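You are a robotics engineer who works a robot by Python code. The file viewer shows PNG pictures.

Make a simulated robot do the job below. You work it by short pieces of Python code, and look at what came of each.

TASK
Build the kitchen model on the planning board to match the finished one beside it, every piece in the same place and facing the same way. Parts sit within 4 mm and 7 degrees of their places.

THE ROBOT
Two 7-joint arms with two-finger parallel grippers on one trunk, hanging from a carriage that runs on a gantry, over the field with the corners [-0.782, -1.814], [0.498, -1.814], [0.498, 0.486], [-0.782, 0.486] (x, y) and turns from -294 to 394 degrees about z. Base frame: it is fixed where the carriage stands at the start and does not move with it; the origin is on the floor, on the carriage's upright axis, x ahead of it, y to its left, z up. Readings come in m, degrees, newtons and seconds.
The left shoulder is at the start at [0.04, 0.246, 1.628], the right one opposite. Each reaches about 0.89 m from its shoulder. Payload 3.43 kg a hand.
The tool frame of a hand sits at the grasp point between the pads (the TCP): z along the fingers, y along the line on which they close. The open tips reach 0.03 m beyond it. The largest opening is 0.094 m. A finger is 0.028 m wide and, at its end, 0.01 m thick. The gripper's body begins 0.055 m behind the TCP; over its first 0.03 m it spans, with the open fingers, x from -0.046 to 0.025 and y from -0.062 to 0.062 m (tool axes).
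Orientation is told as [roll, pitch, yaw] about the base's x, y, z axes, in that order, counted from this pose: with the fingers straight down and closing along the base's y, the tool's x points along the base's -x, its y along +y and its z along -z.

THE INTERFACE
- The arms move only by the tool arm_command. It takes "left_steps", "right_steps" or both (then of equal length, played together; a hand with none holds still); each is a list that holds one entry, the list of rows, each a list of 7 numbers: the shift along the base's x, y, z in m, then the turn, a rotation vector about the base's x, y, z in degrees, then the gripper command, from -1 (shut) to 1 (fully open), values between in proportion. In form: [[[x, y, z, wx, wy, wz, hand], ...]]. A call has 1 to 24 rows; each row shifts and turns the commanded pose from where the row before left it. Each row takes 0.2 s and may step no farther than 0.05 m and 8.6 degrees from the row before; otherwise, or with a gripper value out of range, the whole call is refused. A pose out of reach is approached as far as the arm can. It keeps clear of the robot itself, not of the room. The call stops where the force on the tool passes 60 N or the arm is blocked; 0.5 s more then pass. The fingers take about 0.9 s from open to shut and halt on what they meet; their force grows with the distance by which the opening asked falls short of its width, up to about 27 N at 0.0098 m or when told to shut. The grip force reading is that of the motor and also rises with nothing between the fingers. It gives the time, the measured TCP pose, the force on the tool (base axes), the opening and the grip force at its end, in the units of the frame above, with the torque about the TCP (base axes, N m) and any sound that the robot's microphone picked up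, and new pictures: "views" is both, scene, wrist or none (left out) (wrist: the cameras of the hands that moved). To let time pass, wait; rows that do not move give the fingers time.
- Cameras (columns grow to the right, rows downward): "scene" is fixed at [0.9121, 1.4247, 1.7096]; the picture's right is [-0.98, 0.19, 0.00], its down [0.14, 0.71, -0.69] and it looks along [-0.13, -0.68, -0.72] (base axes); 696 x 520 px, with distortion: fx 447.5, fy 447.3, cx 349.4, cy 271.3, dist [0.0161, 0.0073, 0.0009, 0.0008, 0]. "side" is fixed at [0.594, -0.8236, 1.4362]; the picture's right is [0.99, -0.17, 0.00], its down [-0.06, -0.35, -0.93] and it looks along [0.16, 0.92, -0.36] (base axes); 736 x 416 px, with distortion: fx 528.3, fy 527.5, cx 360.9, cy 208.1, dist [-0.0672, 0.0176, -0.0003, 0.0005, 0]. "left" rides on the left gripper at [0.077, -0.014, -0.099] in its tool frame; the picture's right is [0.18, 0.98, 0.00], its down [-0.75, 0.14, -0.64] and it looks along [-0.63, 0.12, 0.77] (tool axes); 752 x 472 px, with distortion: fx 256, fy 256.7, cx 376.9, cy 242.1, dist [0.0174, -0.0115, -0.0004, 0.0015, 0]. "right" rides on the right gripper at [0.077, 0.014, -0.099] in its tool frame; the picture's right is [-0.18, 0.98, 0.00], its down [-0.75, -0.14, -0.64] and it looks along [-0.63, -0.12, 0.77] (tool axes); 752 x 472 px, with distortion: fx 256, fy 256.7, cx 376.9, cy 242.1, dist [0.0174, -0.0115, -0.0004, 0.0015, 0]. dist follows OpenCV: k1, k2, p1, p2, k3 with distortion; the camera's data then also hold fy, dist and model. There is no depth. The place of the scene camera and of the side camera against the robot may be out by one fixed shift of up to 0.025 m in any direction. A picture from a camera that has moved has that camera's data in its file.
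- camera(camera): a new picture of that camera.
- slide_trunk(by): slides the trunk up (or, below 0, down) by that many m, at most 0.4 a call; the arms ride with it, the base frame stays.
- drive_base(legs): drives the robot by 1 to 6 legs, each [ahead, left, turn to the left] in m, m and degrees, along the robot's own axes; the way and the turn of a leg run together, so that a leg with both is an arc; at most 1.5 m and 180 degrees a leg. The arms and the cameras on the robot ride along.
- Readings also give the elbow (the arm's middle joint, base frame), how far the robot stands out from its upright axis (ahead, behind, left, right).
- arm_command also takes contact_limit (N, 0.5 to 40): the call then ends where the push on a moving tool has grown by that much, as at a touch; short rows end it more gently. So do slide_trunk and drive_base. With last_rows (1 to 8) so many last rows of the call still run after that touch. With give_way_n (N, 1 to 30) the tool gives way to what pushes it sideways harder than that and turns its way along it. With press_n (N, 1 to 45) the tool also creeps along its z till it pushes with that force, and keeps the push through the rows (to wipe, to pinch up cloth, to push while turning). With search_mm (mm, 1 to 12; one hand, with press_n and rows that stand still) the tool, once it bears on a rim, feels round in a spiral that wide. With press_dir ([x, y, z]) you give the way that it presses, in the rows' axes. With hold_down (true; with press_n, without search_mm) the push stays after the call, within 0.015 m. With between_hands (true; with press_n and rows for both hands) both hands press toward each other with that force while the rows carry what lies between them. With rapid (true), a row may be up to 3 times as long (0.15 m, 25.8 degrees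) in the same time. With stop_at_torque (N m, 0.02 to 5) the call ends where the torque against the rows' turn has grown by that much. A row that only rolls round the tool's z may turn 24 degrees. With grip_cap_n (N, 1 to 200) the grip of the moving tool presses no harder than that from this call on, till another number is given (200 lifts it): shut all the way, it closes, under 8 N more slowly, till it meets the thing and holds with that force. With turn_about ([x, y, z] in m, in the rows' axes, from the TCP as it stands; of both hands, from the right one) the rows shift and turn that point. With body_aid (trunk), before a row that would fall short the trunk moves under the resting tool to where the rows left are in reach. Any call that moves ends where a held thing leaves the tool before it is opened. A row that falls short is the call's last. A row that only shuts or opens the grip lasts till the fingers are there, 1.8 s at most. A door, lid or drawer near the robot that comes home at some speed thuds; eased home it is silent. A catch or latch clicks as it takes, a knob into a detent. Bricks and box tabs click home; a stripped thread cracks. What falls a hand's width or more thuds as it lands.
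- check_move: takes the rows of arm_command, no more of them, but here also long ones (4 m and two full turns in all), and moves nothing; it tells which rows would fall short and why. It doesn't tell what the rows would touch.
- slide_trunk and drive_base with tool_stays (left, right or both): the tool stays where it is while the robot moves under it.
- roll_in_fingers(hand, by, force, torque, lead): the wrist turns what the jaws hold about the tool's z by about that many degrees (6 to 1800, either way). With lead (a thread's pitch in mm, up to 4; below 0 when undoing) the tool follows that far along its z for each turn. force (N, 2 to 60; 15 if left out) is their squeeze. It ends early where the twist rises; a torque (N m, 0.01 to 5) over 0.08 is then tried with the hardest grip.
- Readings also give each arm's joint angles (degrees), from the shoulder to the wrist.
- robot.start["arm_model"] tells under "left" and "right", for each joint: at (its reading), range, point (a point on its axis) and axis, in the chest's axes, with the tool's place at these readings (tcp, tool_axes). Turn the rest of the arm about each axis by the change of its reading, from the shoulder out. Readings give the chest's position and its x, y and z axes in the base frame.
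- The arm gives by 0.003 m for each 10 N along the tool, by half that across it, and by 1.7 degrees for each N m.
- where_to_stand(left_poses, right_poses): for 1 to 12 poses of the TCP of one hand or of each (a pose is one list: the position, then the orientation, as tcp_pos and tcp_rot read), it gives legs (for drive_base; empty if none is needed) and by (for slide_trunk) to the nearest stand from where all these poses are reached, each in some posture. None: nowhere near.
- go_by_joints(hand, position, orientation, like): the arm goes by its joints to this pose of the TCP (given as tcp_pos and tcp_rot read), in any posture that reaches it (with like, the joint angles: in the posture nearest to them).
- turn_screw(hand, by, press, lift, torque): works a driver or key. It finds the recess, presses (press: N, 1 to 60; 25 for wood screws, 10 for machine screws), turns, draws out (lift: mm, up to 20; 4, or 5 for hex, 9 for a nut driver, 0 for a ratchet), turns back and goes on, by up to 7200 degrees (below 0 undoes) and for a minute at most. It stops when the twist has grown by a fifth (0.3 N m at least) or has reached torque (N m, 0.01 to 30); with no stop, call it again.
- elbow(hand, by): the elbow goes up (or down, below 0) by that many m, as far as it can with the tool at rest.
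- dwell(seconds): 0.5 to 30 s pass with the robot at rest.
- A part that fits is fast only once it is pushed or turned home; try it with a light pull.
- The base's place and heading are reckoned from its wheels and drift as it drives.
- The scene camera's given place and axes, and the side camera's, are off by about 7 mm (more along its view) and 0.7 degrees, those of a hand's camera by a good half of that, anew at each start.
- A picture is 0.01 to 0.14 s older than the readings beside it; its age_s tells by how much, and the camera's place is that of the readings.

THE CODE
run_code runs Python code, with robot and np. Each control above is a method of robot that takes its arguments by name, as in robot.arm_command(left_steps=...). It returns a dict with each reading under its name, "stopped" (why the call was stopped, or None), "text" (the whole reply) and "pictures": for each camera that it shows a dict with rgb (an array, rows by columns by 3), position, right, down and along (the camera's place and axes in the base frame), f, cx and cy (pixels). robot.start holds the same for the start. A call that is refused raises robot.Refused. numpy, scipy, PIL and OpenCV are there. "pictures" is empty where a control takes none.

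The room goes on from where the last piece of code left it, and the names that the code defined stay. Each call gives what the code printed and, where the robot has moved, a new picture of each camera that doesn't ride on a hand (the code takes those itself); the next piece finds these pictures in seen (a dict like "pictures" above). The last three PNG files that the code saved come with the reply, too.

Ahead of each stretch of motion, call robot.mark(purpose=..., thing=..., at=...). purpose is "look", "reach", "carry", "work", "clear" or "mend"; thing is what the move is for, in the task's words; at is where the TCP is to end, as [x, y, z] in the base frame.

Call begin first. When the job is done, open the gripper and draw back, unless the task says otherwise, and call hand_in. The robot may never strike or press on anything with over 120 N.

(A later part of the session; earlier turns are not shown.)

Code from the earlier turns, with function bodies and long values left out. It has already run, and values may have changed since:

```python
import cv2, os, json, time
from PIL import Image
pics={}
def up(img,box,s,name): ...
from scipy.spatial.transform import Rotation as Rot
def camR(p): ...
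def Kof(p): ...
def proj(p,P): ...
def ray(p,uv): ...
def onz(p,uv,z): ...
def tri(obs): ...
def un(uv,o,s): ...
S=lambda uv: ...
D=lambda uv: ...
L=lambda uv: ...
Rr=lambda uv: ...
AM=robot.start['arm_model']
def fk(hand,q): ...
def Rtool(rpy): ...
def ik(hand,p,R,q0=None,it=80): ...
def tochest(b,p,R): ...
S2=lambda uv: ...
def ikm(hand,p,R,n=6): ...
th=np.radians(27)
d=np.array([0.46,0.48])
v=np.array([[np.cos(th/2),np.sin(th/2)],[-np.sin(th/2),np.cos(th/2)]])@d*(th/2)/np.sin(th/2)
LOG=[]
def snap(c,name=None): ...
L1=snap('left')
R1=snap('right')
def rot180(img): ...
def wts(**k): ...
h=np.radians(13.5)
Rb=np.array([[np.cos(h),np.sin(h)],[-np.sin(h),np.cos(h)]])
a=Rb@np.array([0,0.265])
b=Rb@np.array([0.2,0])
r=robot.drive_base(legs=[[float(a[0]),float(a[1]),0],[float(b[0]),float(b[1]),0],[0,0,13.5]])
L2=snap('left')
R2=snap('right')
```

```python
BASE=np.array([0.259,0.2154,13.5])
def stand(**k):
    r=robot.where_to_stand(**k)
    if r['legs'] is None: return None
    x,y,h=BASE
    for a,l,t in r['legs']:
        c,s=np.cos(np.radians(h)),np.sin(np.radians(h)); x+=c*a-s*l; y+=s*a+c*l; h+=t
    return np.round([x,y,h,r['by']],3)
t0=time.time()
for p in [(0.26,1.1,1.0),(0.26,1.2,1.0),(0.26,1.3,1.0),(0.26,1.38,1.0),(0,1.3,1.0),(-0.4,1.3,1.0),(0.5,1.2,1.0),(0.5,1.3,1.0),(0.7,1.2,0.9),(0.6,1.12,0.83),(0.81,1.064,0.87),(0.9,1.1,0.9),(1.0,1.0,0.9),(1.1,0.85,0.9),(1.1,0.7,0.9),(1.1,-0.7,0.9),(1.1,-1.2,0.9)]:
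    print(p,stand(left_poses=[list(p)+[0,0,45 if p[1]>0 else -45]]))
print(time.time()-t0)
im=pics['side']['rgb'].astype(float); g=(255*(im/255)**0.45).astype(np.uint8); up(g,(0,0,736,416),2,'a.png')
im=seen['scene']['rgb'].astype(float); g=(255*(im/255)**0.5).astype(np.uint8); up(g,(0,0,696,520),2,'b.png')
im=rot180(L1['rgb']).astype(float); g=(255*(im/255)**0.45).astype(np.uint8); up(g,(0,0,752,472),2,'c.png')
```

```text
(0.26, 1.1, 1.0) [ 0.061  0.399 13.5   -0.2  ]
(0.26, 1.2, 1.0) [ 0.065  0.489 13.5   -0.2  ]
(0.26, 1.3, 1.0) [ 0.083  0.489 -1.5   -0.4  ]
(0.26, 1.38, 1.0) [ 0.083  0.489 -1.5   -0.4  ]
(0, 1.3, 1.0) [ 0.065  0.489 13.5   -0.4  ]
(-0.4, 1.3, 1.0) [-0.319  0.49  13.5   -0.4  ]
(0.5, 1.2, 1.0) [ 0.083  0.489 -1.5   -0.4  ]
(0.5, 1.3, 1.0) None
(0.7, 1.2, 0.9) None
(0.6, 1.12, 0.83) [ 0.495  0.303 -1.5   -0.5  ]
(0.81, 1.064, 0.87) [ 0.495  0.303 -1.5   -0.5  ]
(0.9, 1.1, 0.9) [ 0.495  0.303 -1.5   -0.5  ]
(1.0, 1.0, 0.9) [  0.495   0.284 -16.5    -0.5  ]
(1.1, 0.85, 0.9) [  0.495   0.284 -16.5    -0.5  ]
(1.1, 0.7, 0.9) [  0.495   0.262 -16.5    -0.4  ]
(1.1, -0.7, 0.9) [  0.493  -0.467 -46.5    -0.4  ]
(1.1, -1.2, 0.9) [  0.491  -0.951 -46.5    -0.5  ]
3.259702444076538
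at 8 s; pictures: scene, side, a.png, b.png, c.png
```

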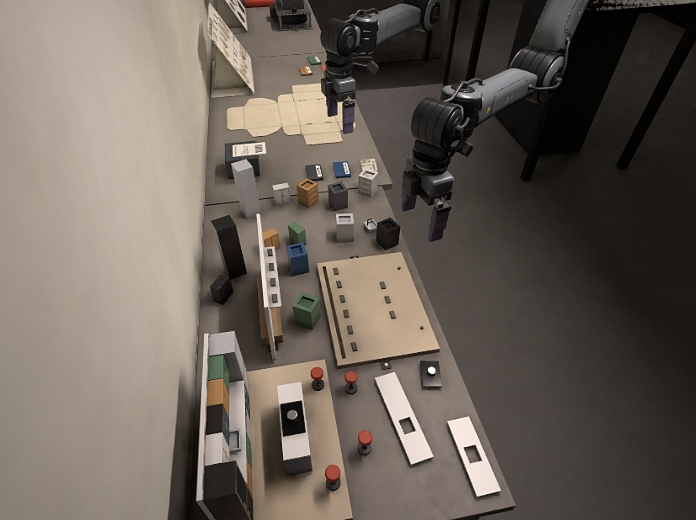

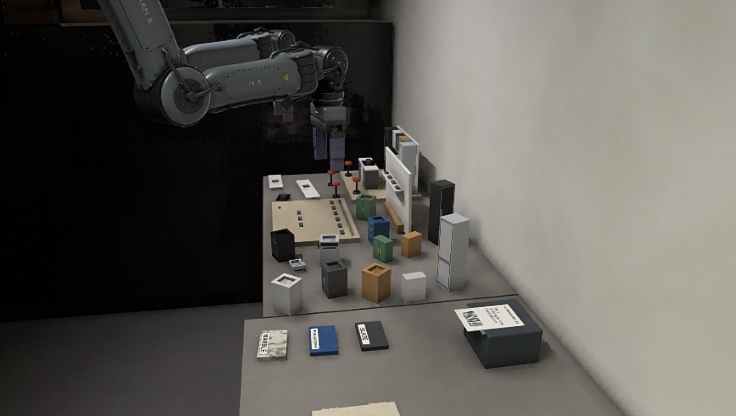

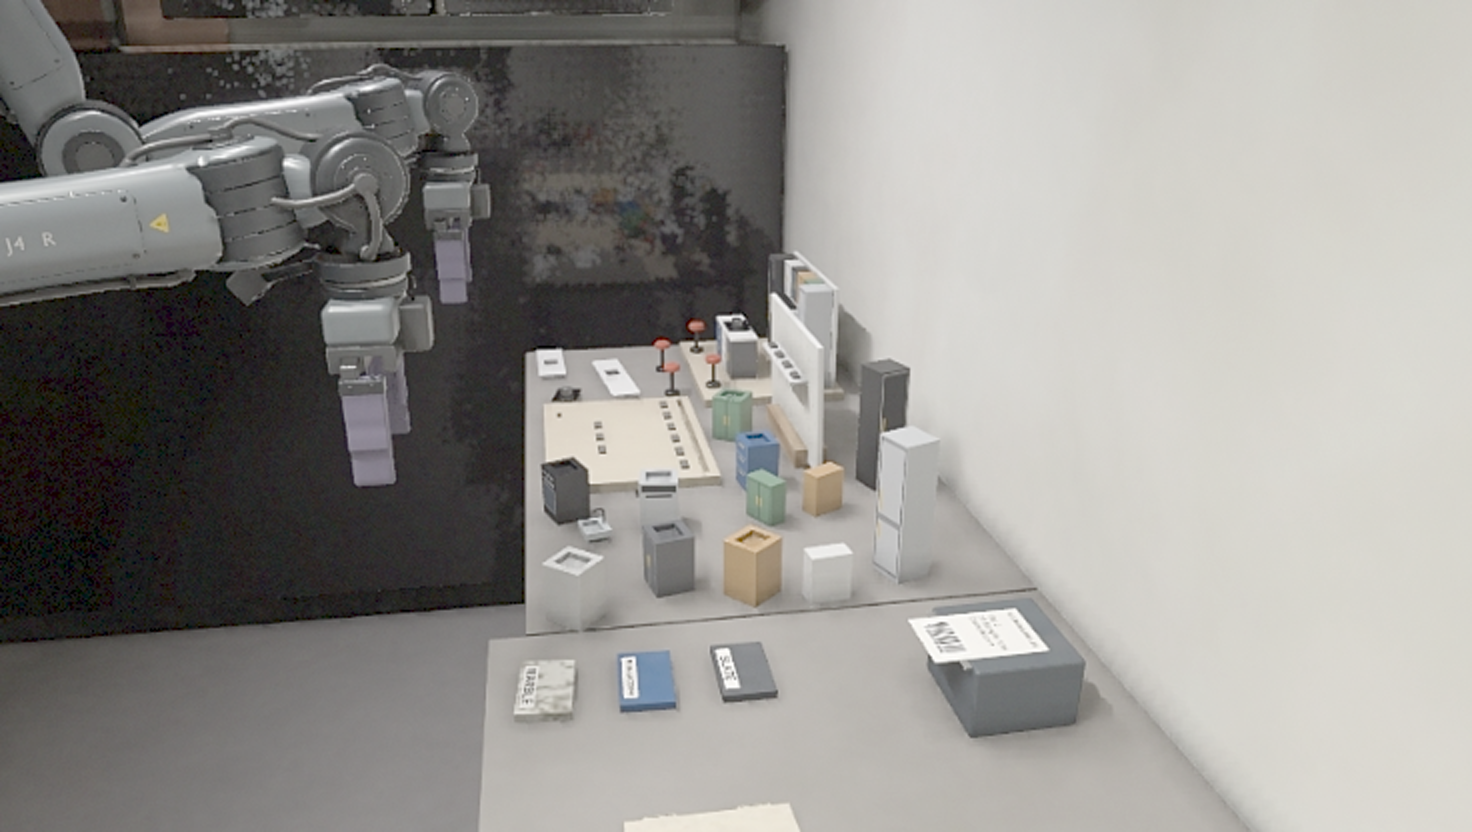

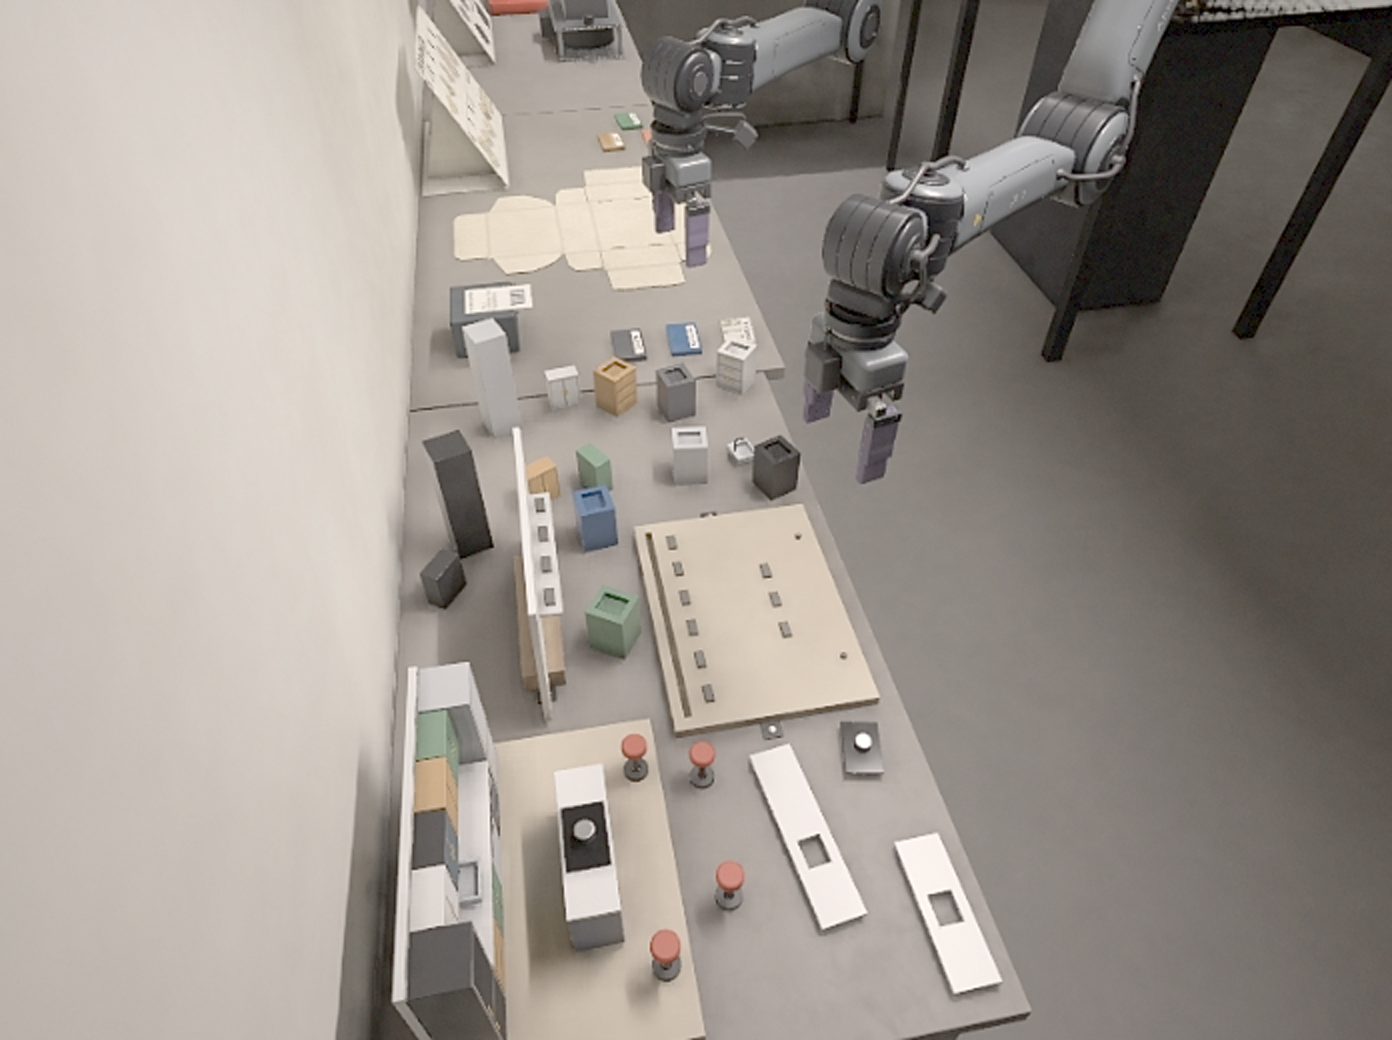

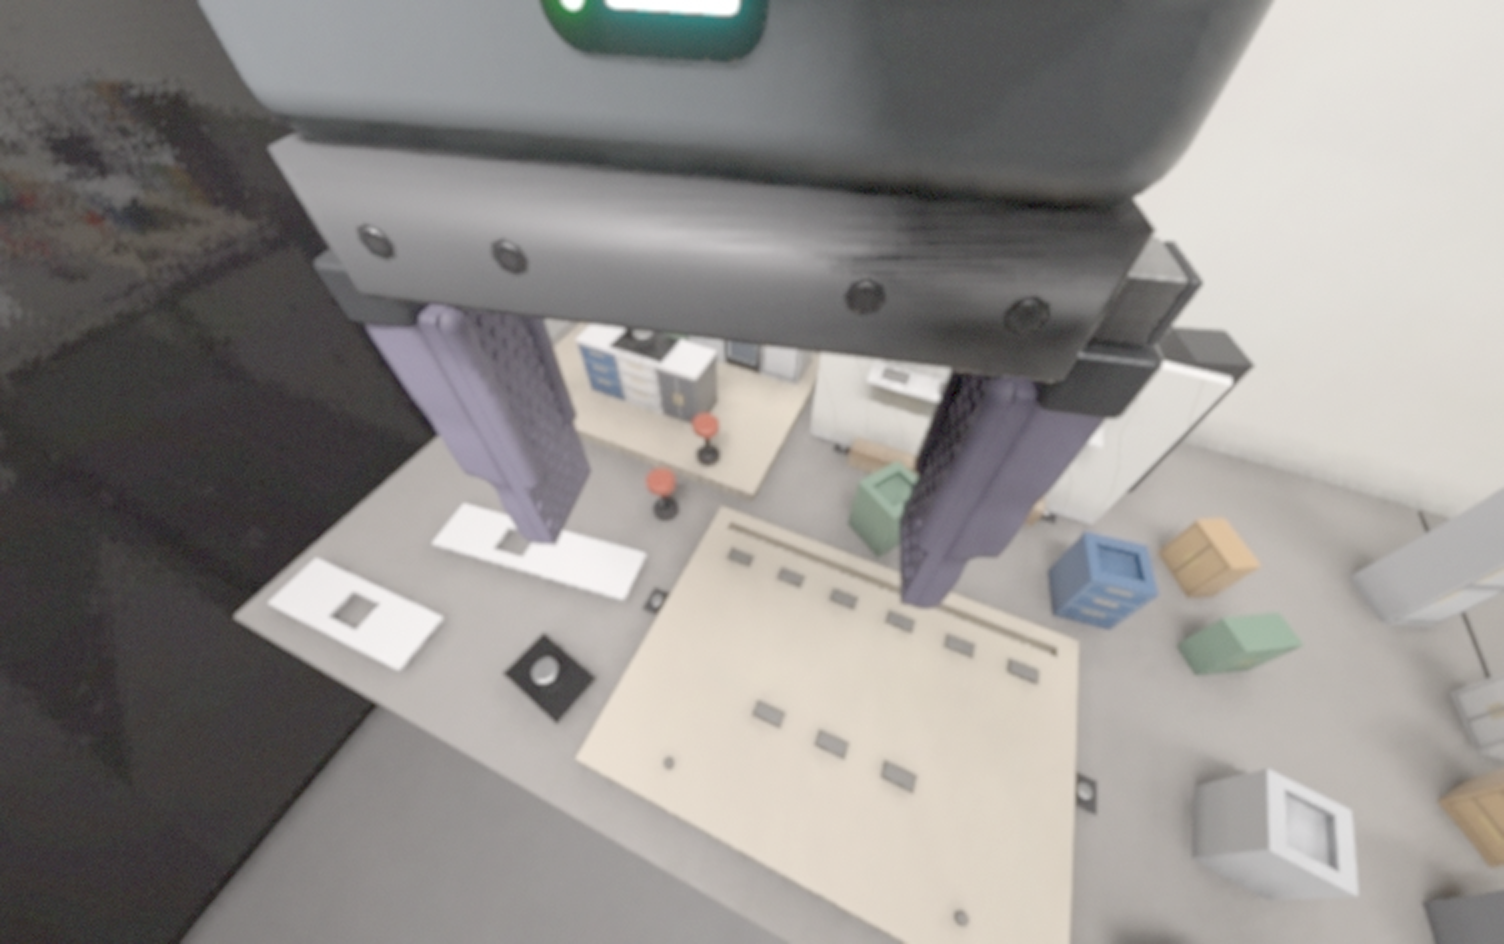

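```python
def ik2(hand,p,R,q0,it=120):
    m=AM[hand]; rg=np.array(m['range']); q=np.array(q0,float); mid=rg.mean(1); half=(rg[:,1]-rg[:,0])/2
    for k in range(it):
        P,Rm,pts,axs=fk(hand,q)
        e=np.r_[p-P,0.2*Rot.from_matrix(R@Rm.T).as_rotvec()]
        J=np.r_[np.cross(axs,P-pts).T,0.2*axs.T]
        Jp=J.T@np.linalg.inv(J@J.T+1e-4*np.eye(6))
        g=np.exp(-(q-rg[:,0])/12)-np.exp(-(rg[:,1]-q)/12)
        nv=np.linalg.svd(J)[2][-1]
        ns=nv*np.clip(nv@g*25,-4,4) if k<it-8 else 0
        dq=np.degrees(Jp@e); dq*=min(1,15/np.abs(dq).max())
        q=np.clip(q+dq+ns,rg[:,0]+1,rg[:,1]-1)
    P,Rm,pts,axs=fk(hand,q); e=np.linalg.norm(np.r_[p-P,0.2*Rot.from_matrix(R@Rm.T).as_rotvec()])
    return q,e,pts
def margin(hand,b,p,yaw,pitch=0):
    pc,Rc=tochest(b,p,Rot.from_euler('z',yaw,degrees=True).as_matrix()@Rtool([0,pitch,0])); r=ikm(hand,pc,Rc)
    if r is None: return None
    q,e,pts=ik2(hand,pc,Rc,r[1],30); rg=np.array(AM[hand]['range']); mm=np.minimum(q-rg[:,0],rg[:,1]-q)
    if e>2e-3: q=r[1]; mm=np.minimum(q-rg[:,0],rg[:,1]-q)
    return mm.min(),int(mm.argmin())+1,q
A={'ov':((0.613,0.473,0.885),-65),'ovu':((0.613,0.473,0.98),-65),'dw':((0.731,0.42,0.885),-7),'od':((0.817,0.233,0.885),-136),'odu':((0.817,0.233,0.98),-136),'dg':((0.727,0.267,0.885),-77),'wd':((0.615,0.215,0.885),-223),'wdb':((0.615,0.215,0.885),-43),'wdu':((0.615,0.215,0.98),-43),'P1':((0.788,0.626,0.9),-90),'P4':((0.788,0.779,0.9),-90),'I1':((0.673,0.652,0.9),-90),'I1u':((0.673,0.652,0.98),-90),'I3':((0.673,0.753,0.9),-90),'sink':((0.66,0.39,0.835),0)}
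B={'wt2':((0.6,1.12,0.835),90),'wt1':((0.72,1.0,0.835),90),'st':((0.81,1.064,0.87),45),'wtPu':((0.788,0.7,0.97),90),'stP':((0.613,0.597,0.89),0),'stPu':((0.613,0.597,0.95),0)}
C={'wall':((0.966,0.675,1.01),-90),'wallu':((0.82,0.69,1.06),-90),'ww':((0.9,0.21,0.885),-80),'bw':((1.094,0.598,0.885),142),'gwP':((0.79,0.626,1.05),0),'wwP':((0.79,0.779,1.05),0),'fr':((0.99,0.245,0.98),22),'fru':((0.99,0.245,1.06),22),'pa':((1.06,0.49,0.98),110),'pau':((1.06,0.49,1.06),110),'paP':((0.77,0.83,1.0),0),'frP':((0.77,0.576,1.0),0)}
t0=time.time()
for hd in (-10,-22,-35):
    for TT,zs in ((A,(-0.1,-0.2)),(B,(-0.22,-0.3)),(C,(-0.08,-0.16))):
        for z in zs:
            s=''
            for k,(p,yaw) in TT.items():
                r=margin('left',(0.495,0.29,hd,z),p,yaw)
                s+=f'{k}:'+(('%d(j%d) '%(r[0],r[1])) if r else 'XX ')
            print(hd,z,s)
print(time.time()-t0)
```

```text
-10 -0.1 ov:18(j1) ovu:13(j1) dw:29(j2) od:20(j2) odu:23(j6) dg:28(j2) wd:16(j2) wdb:28(j2) wdu:23(j6) P1:14(j2) P4:18(j2) I1:23(j1) I1u:XX I3:17(j2) sink:32(j2) 
-10 -0.2 ov:13(j1) ovu:XX dw:23(j4) od:22(j6) odu:7(j6) dg:23(j6) wd:5(j7) wdb:22(j6) wdu:7(j6) P1:12(j2) P4:13(j2) I1:XX I1u:5(j4) I3:XX sink:30(j4) 
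-10 -0.22 wt2:XX wt1:32(j6) st:35(j4) wtPu:6(j6) stP:XX stPu:2(j4) 
-10 -0.3 wt2:29(j6) wt1:18(j6) st:22(j6) wtPu:XX stP:XX stPu:XX 
-10 -0.08 wall:22(j6) wallu:14(j6) ww:15(j2) bw:XX gwP:17(j6) wwP:15(j6) fr:14(j2) fru:15(j2) pa:23(j2) pau:17(j6) paP:17(j2) frP:11(j2) 
-10 -0.16 wall:9(j6) wallu:XX ww:15(j2) bw:29(j2) gwP:4(j6) wwP:1(j6) fr:15(j2) fru:5(j6) pa:17(j6) pau:4(j6) paP:10(j6) frP:12(j4) 
-22 -0.1 ov:18(j1) ovu:15(j4) dw:28(j1) od:24(j2) odu:23(j6) dg:30(j2) wd:15(j2) wdb:31(j2) wdu:24(j6) P1:25(j2) P4:15(j2) I1:15(j1) I1u:XX I3:16(j2) sink:29(j1) 
-22 -0.2 ov:14(j4) ovu:XX dw:19(j4) od:22(j6) odu:7(j6) dg:24(j6) wd:XX wdb:23(j6) wdu:8(j6) P1:XX P4:11(j2) I1:XX I1u:1(j2) I3:7(j2) sink:26(j1) 
-22 -0.22 wt2:XX wt1:32(j6) st:32(j4) wtPu:5(j6) stP:2(j2) stPu:XX 
-22 -0.3 wt2:23(j3) wt1:19(j6) st:22(j6) wtPu:XX stP:XX stPu:XX 
-22 -0.08 wall:21(j6) wallu:9(j2) ww:19(j2) bw:34(j2) gwP:13(j2) wwP:11(j2) fr:19(j2) fru:15(j6) pa:25(j2) pau:14(j6) paP:17(j2) frP:XX 
-22 -0.16 wall:8(j6) wallu:1(j6) ww:20(j2) bw:31(j2) gwP:5(j6) wwP:2(j6) fr:15(j6) fru:2(j6) pa:14(j6) pau:2(j6) paP:10(j6) frP:9(j4) 
-35 -0.1 ov:29(j1) ovu:16(j4) dw:20(j1) od:26(j2) odu:24(j6) dg:32(j2) wd:13(j2) wdb:33(j2) wdu:25(j6) P1:XX P4:15(j2) I1:9(j1) I1u:XX I3:15(j2) sink:23(j1) 
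-35 -0.2 ov:15(j4) ovu:XX dw:11(j1) od:23(j6) odu:8(j6) dg:25(j4) wd:XX wdb:24(j6) wdu:9(j6) P1:XX P4:15(j2) I1:XX I1u:XX I3:7(j3) sink:19(j1) 
-35 -0.22 wt2:XX wt1:24(j3) st:XX wtPu:5(j6) stP:XX stPu:XX 
-35 -0.3 wt2:XX wt1:21(j6) st:26(j6) wtPu:XX stP:XX stPu:XX 
-35 -0.08 wall:17(j2) wallu:8(j2) ww:22(j2) bw:34(j2) gwP:XX wwP:12(j2) fr:22(j2) fru:13(j6) pa:22(j2) pau:13(j6) paP:20(j2) frP:XX 
-35 -0.16 wall:8(j6) wallu:1(j6) ww:23(j2) bw:30(j2) gwP:5(j6) wwP:2(j6) fr:13(j6) fru:XX pa:13(j6) pau:XX paP:10(j6) frP:4(j2) 
6.72752833366394
at 8 s; pictures: none, as the robot has not moved
```

```python
def margin(hand,b,p,yaw,pitch=0):
    pc,Rc=tochest(b,p,Rot.from_euler('z',yaw,degrees=True).as_matrix()@Rtool([0,pitch,0]))
    rg=np.array(AM[hand]['range']); sg=1 if hand=='left' else -1; best=None
    for s in [AM[hand]['at'],[-30,10,0,120,0,-90,0],[-20,50,-50*sg,110,0,-80,0],[-20,10,50*sg,110,0,-80,0],[40,40,-40*sg,70,0,-80,0]]:
        s=np.array(s,float); P,Rm,_,axs=fk(hand,s); a=Rot.from_matrix(Rc@Rm.T).as_rotvec()@axs[6]; s[6]=np.clip(s[6]+np.degrees(a),-165,165)
        q,e,pts=ik2(hand,pc,Rc,s,35)
        if e<1.5e-3:
            mm=np.minimum(q-rg[:,0],rg[:,1]-q)
            if best is None or mm.min()>best[0]: best=(mm.min(),int(mm.argmin())+1,q)
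            if best[0]>14: break
    return best
A['I1b']=((0.673,0.652,0.9),90); A['I1bu']=((0.673,0.652,0.98),90); A['stP']=((0.613,0.597,0.89),0);A['stPu']=((0.613,0.597,0.97),0)
B={'wt2':((0.6,1.12,0.835),90),'wt1':((0.72,1.0,0.835),90),'st':((0.81,1.064,0.87),45),'wtPu':((0.788,0.7,0.97),90),'wt2Pu':((0.673,0.7,0.97),90)}
t0=time.time()
for bx,by,hd in ((0.495,0.29,0),(0.495,0.29,10),(0.45,0.25,-5),(0.45,0.25,-15)):
    for TT,zs in ((A,(-0.04,-0.12)),(B,(-0.15,-0.28,-0.36)),(C,(-0.1,-0.2))):
        for z in zs:
            s=''
            for k,(p,yaw) in TT.items():
                r=margin('left',(bx,by,hd,z),p,yaw)
                s+=f'{k}:'+(('%d(j%d) '%(r[0],r[1])) if r else 'XX ')
            print(bx,hd,z,s)
print(time.time()-t0)
```

```text
0.495 0 -0.04 ov:28(j1) ovu:21(j1) dw:27(j2) od:14(j2) odu:18(j2) dg:21(j2) wd:26(j2) wdb:20(j2) wdu:29(j2) P1:23(j2) P4:26(j2) I1:24(j2) I1u:14(j2) I3:20(j2) sink:27(j2) I1b:23(j2) I1bu:20(j2) stP:25(j1) stPu:18(j1) 
0.495 0 -0.12 ov:22(j1) ovu:14(j4) dw:31(j2) od:17(j2) odu:20(j6) dg:26(j2) wd:19(j2) wdb:27(j2) wdu:20(j6) P1:17(j2) P4:20(j2) I1:14(j2) I1u:22(j4) I3:14(j2) sink:32(j2) I1b:20(j2) I1bu:9(j2) stP:18(j1) stPu:18(j2) 
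0.495 0 -0.15 wt2:XX wt1:40(j4) st:XX wtPu:17(j6) wt2Pu:14(j2) 
0.495 0 -0.28 wt2:32(j6) wt1:22(j6) st:26(j6) wtPu:XX wt2Pu:XX 
0.495 0 -0.36 wt2:18(j6) wt1:10(j5) st:14(j6) wtPu:XX wt2Pu:XX 
0.495 0 -0.1 wall:20(j6) wallu:10(j6) ww:10(j2) bw:XX gwP:13(j6) wwP:11(j6) fr:10(j2) fru:9(j2) pa:19(j2) pau:17(j6) paP:19(j6) frP:23(j2) 
0.495 0 -0.2 wall:4(j6) wallu:XX ww:12(j2) bw:24(j2) gwP:XX wwP:XX fr:9(j2) fru:3(j6) pa:14(j6) pau:2(j6) paP:4(j6) frP:6(j6) 
0.495 10 -0.04 ov:31(j2) ovu:28(j1) dw:26(j2) od:8(j2) odu:14(j2) dg:18(j2) wd:23(j2) wdb:18(j2) wdu:27(j2) P1:24(j2) P4:28(j2) I1:24(j2) I1u:15(j2) I3:23(j2) sink:26(j2) I1b:23(j2) I1bu:14(j2) stP:27(j2) stPu:22(j2) 
0.495 10 -0.12 ov:28(j1) ovu:16(j4) dw:30(j2) od:14(j2) odu:15(j2) dg:23(j2) wd:18(j2) wdb:25(j2) wdu:19(j6) P1:21(j2) P4:23(j2) I1:15(j2) I1u:15(j2) I3:14(j2) sink:31(j2) I1b:14(j2) I1bu:17(j2) stP:22(j2) stPu:14(j2) 
0.495 10 -0.15 wt2:XX wt1:33(j4) st:XX wtPu:16(j6) wt2Pu:19(j2) 
0.495 10 -0.28 wt2:32(j6) wt1:23(j6) st:30(j6) wtPu:XX wt2Pu:XX 
0.495 10 -0.36 wt2:18(j6) wt1:10(j6) st:16(j6) wtPu:XX wt2Pu:XX 
0.495 10 -0.1 wall:22(j6) wallu:10(j6) ww:XX bw:XX gwP:12(j6) wwP:12(j6) fr:1(j2) fru:1(j2) pa:14(j2) pau:14(j2) paP:20(j6) frP:21(j6) 
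0.495 10 -0.2 wall:7(j6) wallu:XX ww:5(j2) bw:15(j4) gwP:XX wwP:XX fr:1(j2) fru:1(j2) pa:14(j2) pau:6(j6) paP:4(j6) frP:4(j6) 
0.45 -5 -0.04 ov:29(j1) ovu:20(j1) dw:26(j2) od:17(j2) odu:20(j2) dg:23(j2) wd:14(j2) wdb:24(j2) wdu:33(j2) P1:23(j2) P4:32(j2) I1:21(j2) I1u:15(j2) I3:22(j2) sink:27(j2) I1b:20(j2) I1bu:15(j2) stP:24(j2) stPu:20(j2) 
0.45 -5 -0.12 ov:21(j1) ovu:14(j4) dw:25(j2) od:19(j2) odu:20(j6) dg:27(j2) wd:22(j2) wdb:31(j2) wdu:20(j6) P1:17(j2) P4:26(j2) I1:15(j2) I1u:22(j1) I3:14(j2) sink:30(j2) I1b:15(j2) I1bu:10(j2) stP:20(j2) stPu:15(j1) 
0.45 -5 -0.15 wt2:XX wt1:XX st:XX wtPu:16(j6) wt2Pu:13(j2) 
0.45 -5 -0.28 wt2:XX wt1:26(j6) st:XX wtPu:XX wt2Pu:XX 
0.45 -5 -0.36 wt2:26(j6) wt1:13(j6) st:23(j6) wtPu:XX wt2Pu:XX 
0.45 -5 -0.1 wall:22(j6) wallu:10(j6) ww:15(j2) bw:XX gwP:12(j6) wwP:12(j6) fr:14(j2) fru:13(j2) pa:24(j2) pau:19(j6) paP:20(j6) frP:19(j2) 
0.45 -5 -0.2 wall:6(j6) wallu:XX ww:14(j2) bw:29(j4) gwP:XX wwP:XX fr:14(j2) fru:3(j6) pa:16(j6) pau:4(j6) paP:11(j5) frP:5(j6) 
0.45 -15 -0.04 ov:23(j1) ovu:14(j1) dw:26(j2) od:21(j2) odu:23(j2) dg:25(j2) wd:37(j2) wdb:26(j2) wdu:35(j6) P1:20(j2) P4:30(j2) I1:19(j2) I1u:18(j2) I3:19(j2) sink:28(j2) I1b:18(j2) I1bu:18(j2) stP:23(j2) stPu:18(j1) 
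0.45 -15 -0.12 ov:15(j1) ovu:13(j4) dw:23(j2) od:23(j2) odu:19(j6) dg:29(j2) wd:22(j2) wdb:34(j2) wdu:21(j6) P1:15(j2) P4:24(j2) I1:18(j2) I1u:11(j1) I3:15(j2) sink:30(j2) I1b:18(j2) I1bu:4(j7) stP:18(j1) stPu:8(j1) 
0.45 -15 -0.15 wt2:XX wt1:XX st:XX wtPu:15(j2) wt2Pu:8(j2) 
0.45 -15 -0.28 wt2:XX wt1:26(j6) st:8(j4) wtPu:XX wt2Pu:XX 
0.45 -15 -0.36 wt2:29(j6) wt1:13(j6) st:22(j6) wtPu:XX wt2Pu:XX 
0.45 -15 -0.1 wall:20(j6) wallu:17(j5) ww:18(j2) bw:XX gwP:13(j6) wwP:12(j5) fr:18(j2) fru:14(j6) pa:28(j2) pau:15(j6) paP:20(j6) frP:13(j2) 
0.45 -15 -0.2 wall:5(j6) wallu:XX ww:19(j2) bw:33(j6) gwP:XX wwP:XX fr:11(j6) fru:XX pa:12(j6) pau:1(j6) paP:4(j6) frP:6(j6) 
6.4265687465667725
at 8 s; pictures: none, as the robot has not moved
```

```python
print('room wall',onz(pics['scene'],[un((52,278),(195,150),5),un((20,700),(195,150),5)],0.802))
def leg(b0,b1):
    th=np.radians(b1[2]-b0[2]); a=np.radians(b0[2])+th/2
    v=np.array([[np.cos(a),np.sin(a)],[-np.sin(a),np.cos(a)]])@(np.array(b1[:2])-b0[:2])
    if abs(th)>1e-6: v*=(th/2)/np.sin(th/2)
    return [float(v[0]),float(v[1]),float(b1[2]-b0[2])]
w=onz(pics['scene'],[un((52,278),(195,150),5)],0.802)[0,0]
assert w>1.125
b1=np.array([0.42,0.15,-6]); b2=np.array([0.493,0.285,-6])
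robot.mark(purpose='reach',thing='kitchen model parts',at=[1.026,0.662,1.153])
r=robot.drive_base(legs=[leg(BASE,b1),leg(b1,b2)])
print(r['text']); RD=r
L3=snap('left'); R3=snap('right')
up(rot180(L3['rgb']),(0,0,752,472),2,'a.png'); up(rot180(R3['rgb']),(0,0,752,472),2,'b.png')
```

```text
room wall [[1.1549 0.1853 0.802 ]
 [1.1606 0.5594 0.802 ]]
t: 11.1
left_tcp_pos: [1.0269, 0.6606, 1.1534]
left_tcp_rot: [0.1, 0.0, -5.9]
left_ft_force: [-0.1, 0.1, -0.2]
left_ft_torque: [0.04, 0.02, 0.03]
left_grip_width: 0.0943
left_grip_force: 0.1
left_joint angles: [15.2, 6.9, 19.2, 83.0, 8.1, -99.7, -28.2]
left_elbow: [0.6808, 0.5622, 1.3132]
right_tcp_pos: [0.9491, 0.1918, 1.1363]
right_tcp_rot: [0.0, 0.0, -5.8]
right_ft_force: [-0.8, -0.3, 0.6]
right_ft_torque: [-0.01, -0.01, 0.03]
right_grip_width: 0.094
right_grip_force: 0.1
right_joint angles: [12.0, -5.1, -27.2, 85.3, 7.1, -98.3, 20.7]
right_elbow: [0.6091, 0.0714, 1.3063]
trunk travel left (down, up): [-0.781, 0.0]
robot x, y, heading: [0.4953, 0.2805, -5.9]
stands out: [0.543, 0.094, 0.494, 0.308]
chest position: [0.4936, 0.2811, 1.6286]
chest axes: [[0.9948, -0.1021, 0.0], [0.1021, 0.9948, 0.0001], [0.0, -0.0001, 1.0]]
stops so far: 2
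at 11 s; pictures: scene, side, a.png, b.png
```

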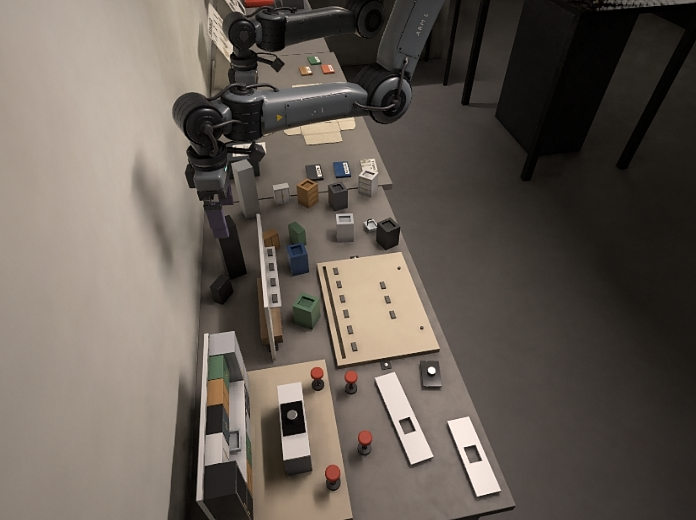

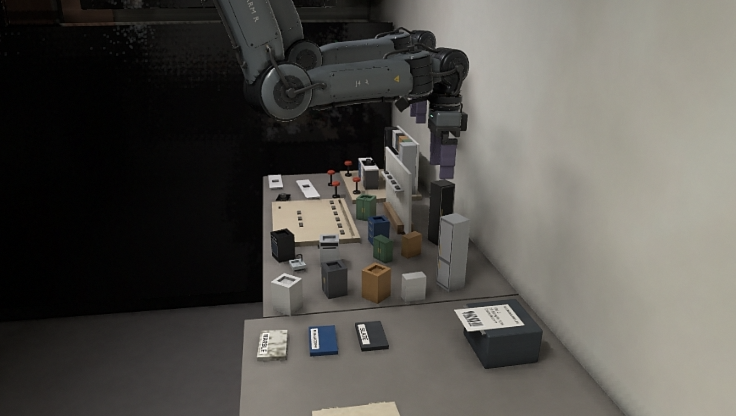

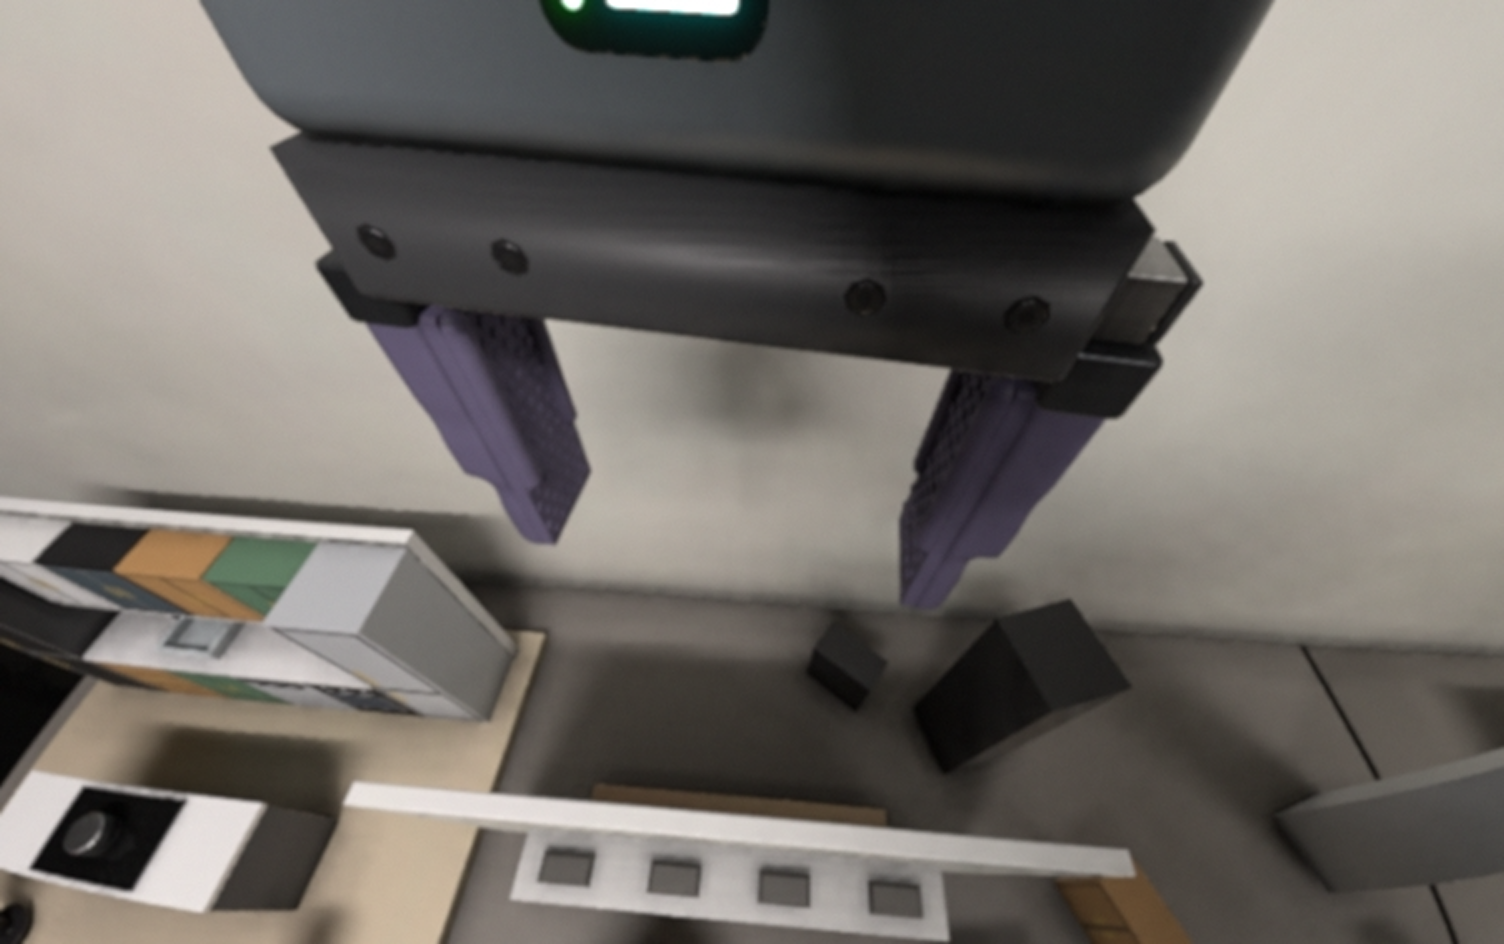

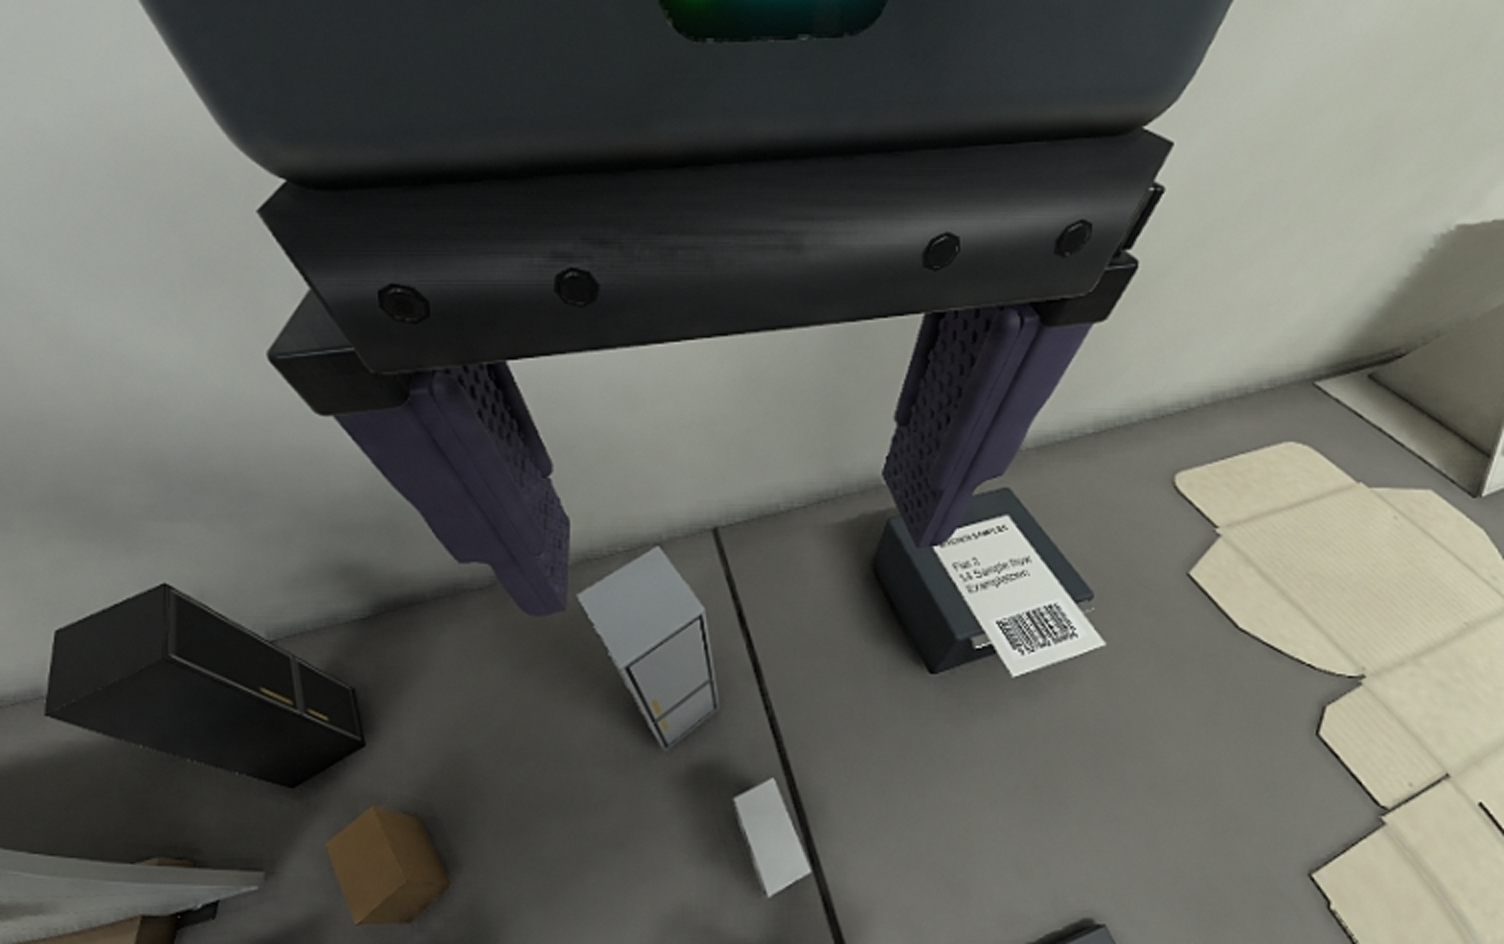

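```python
def crop(p,box,s,gam=1.0,flip=False):
    x0,y0,x1,y1=box; im=p['rgb'][y0:y1,x0:x1].astype(np.float32)/255
    im=cv2.resize(im,None,fx=s,fy=s,interpolation=cv2.INTER_CUBIC)
    return (255*np.clip(im,0,1)**gam).astype(np.uint8)
def save(im,n): Image.fromarray(im).save(n)
def avg(c,n=4):
    ps=[robot.camera(camera=c)['pictures'][c] for i in range(n)]
    p=dict(ps[-1]); p['rgb']=np.mean([q['rgb'].astype(np.float32) for q in ps],0).round().astype(np.uint8); p['cam']=c
    return p
save(crop(R1,(500,40,752,200),6),'a.png')
save(crop(R1,(290,0,520,230),6,0.7),'b.png')
SC=avg('scene'); save(crop(SC,(335,350,510,505),8,0.8),'c.png')
```

```text
at 11 s; pictures: a.png, b.png, c.png
```

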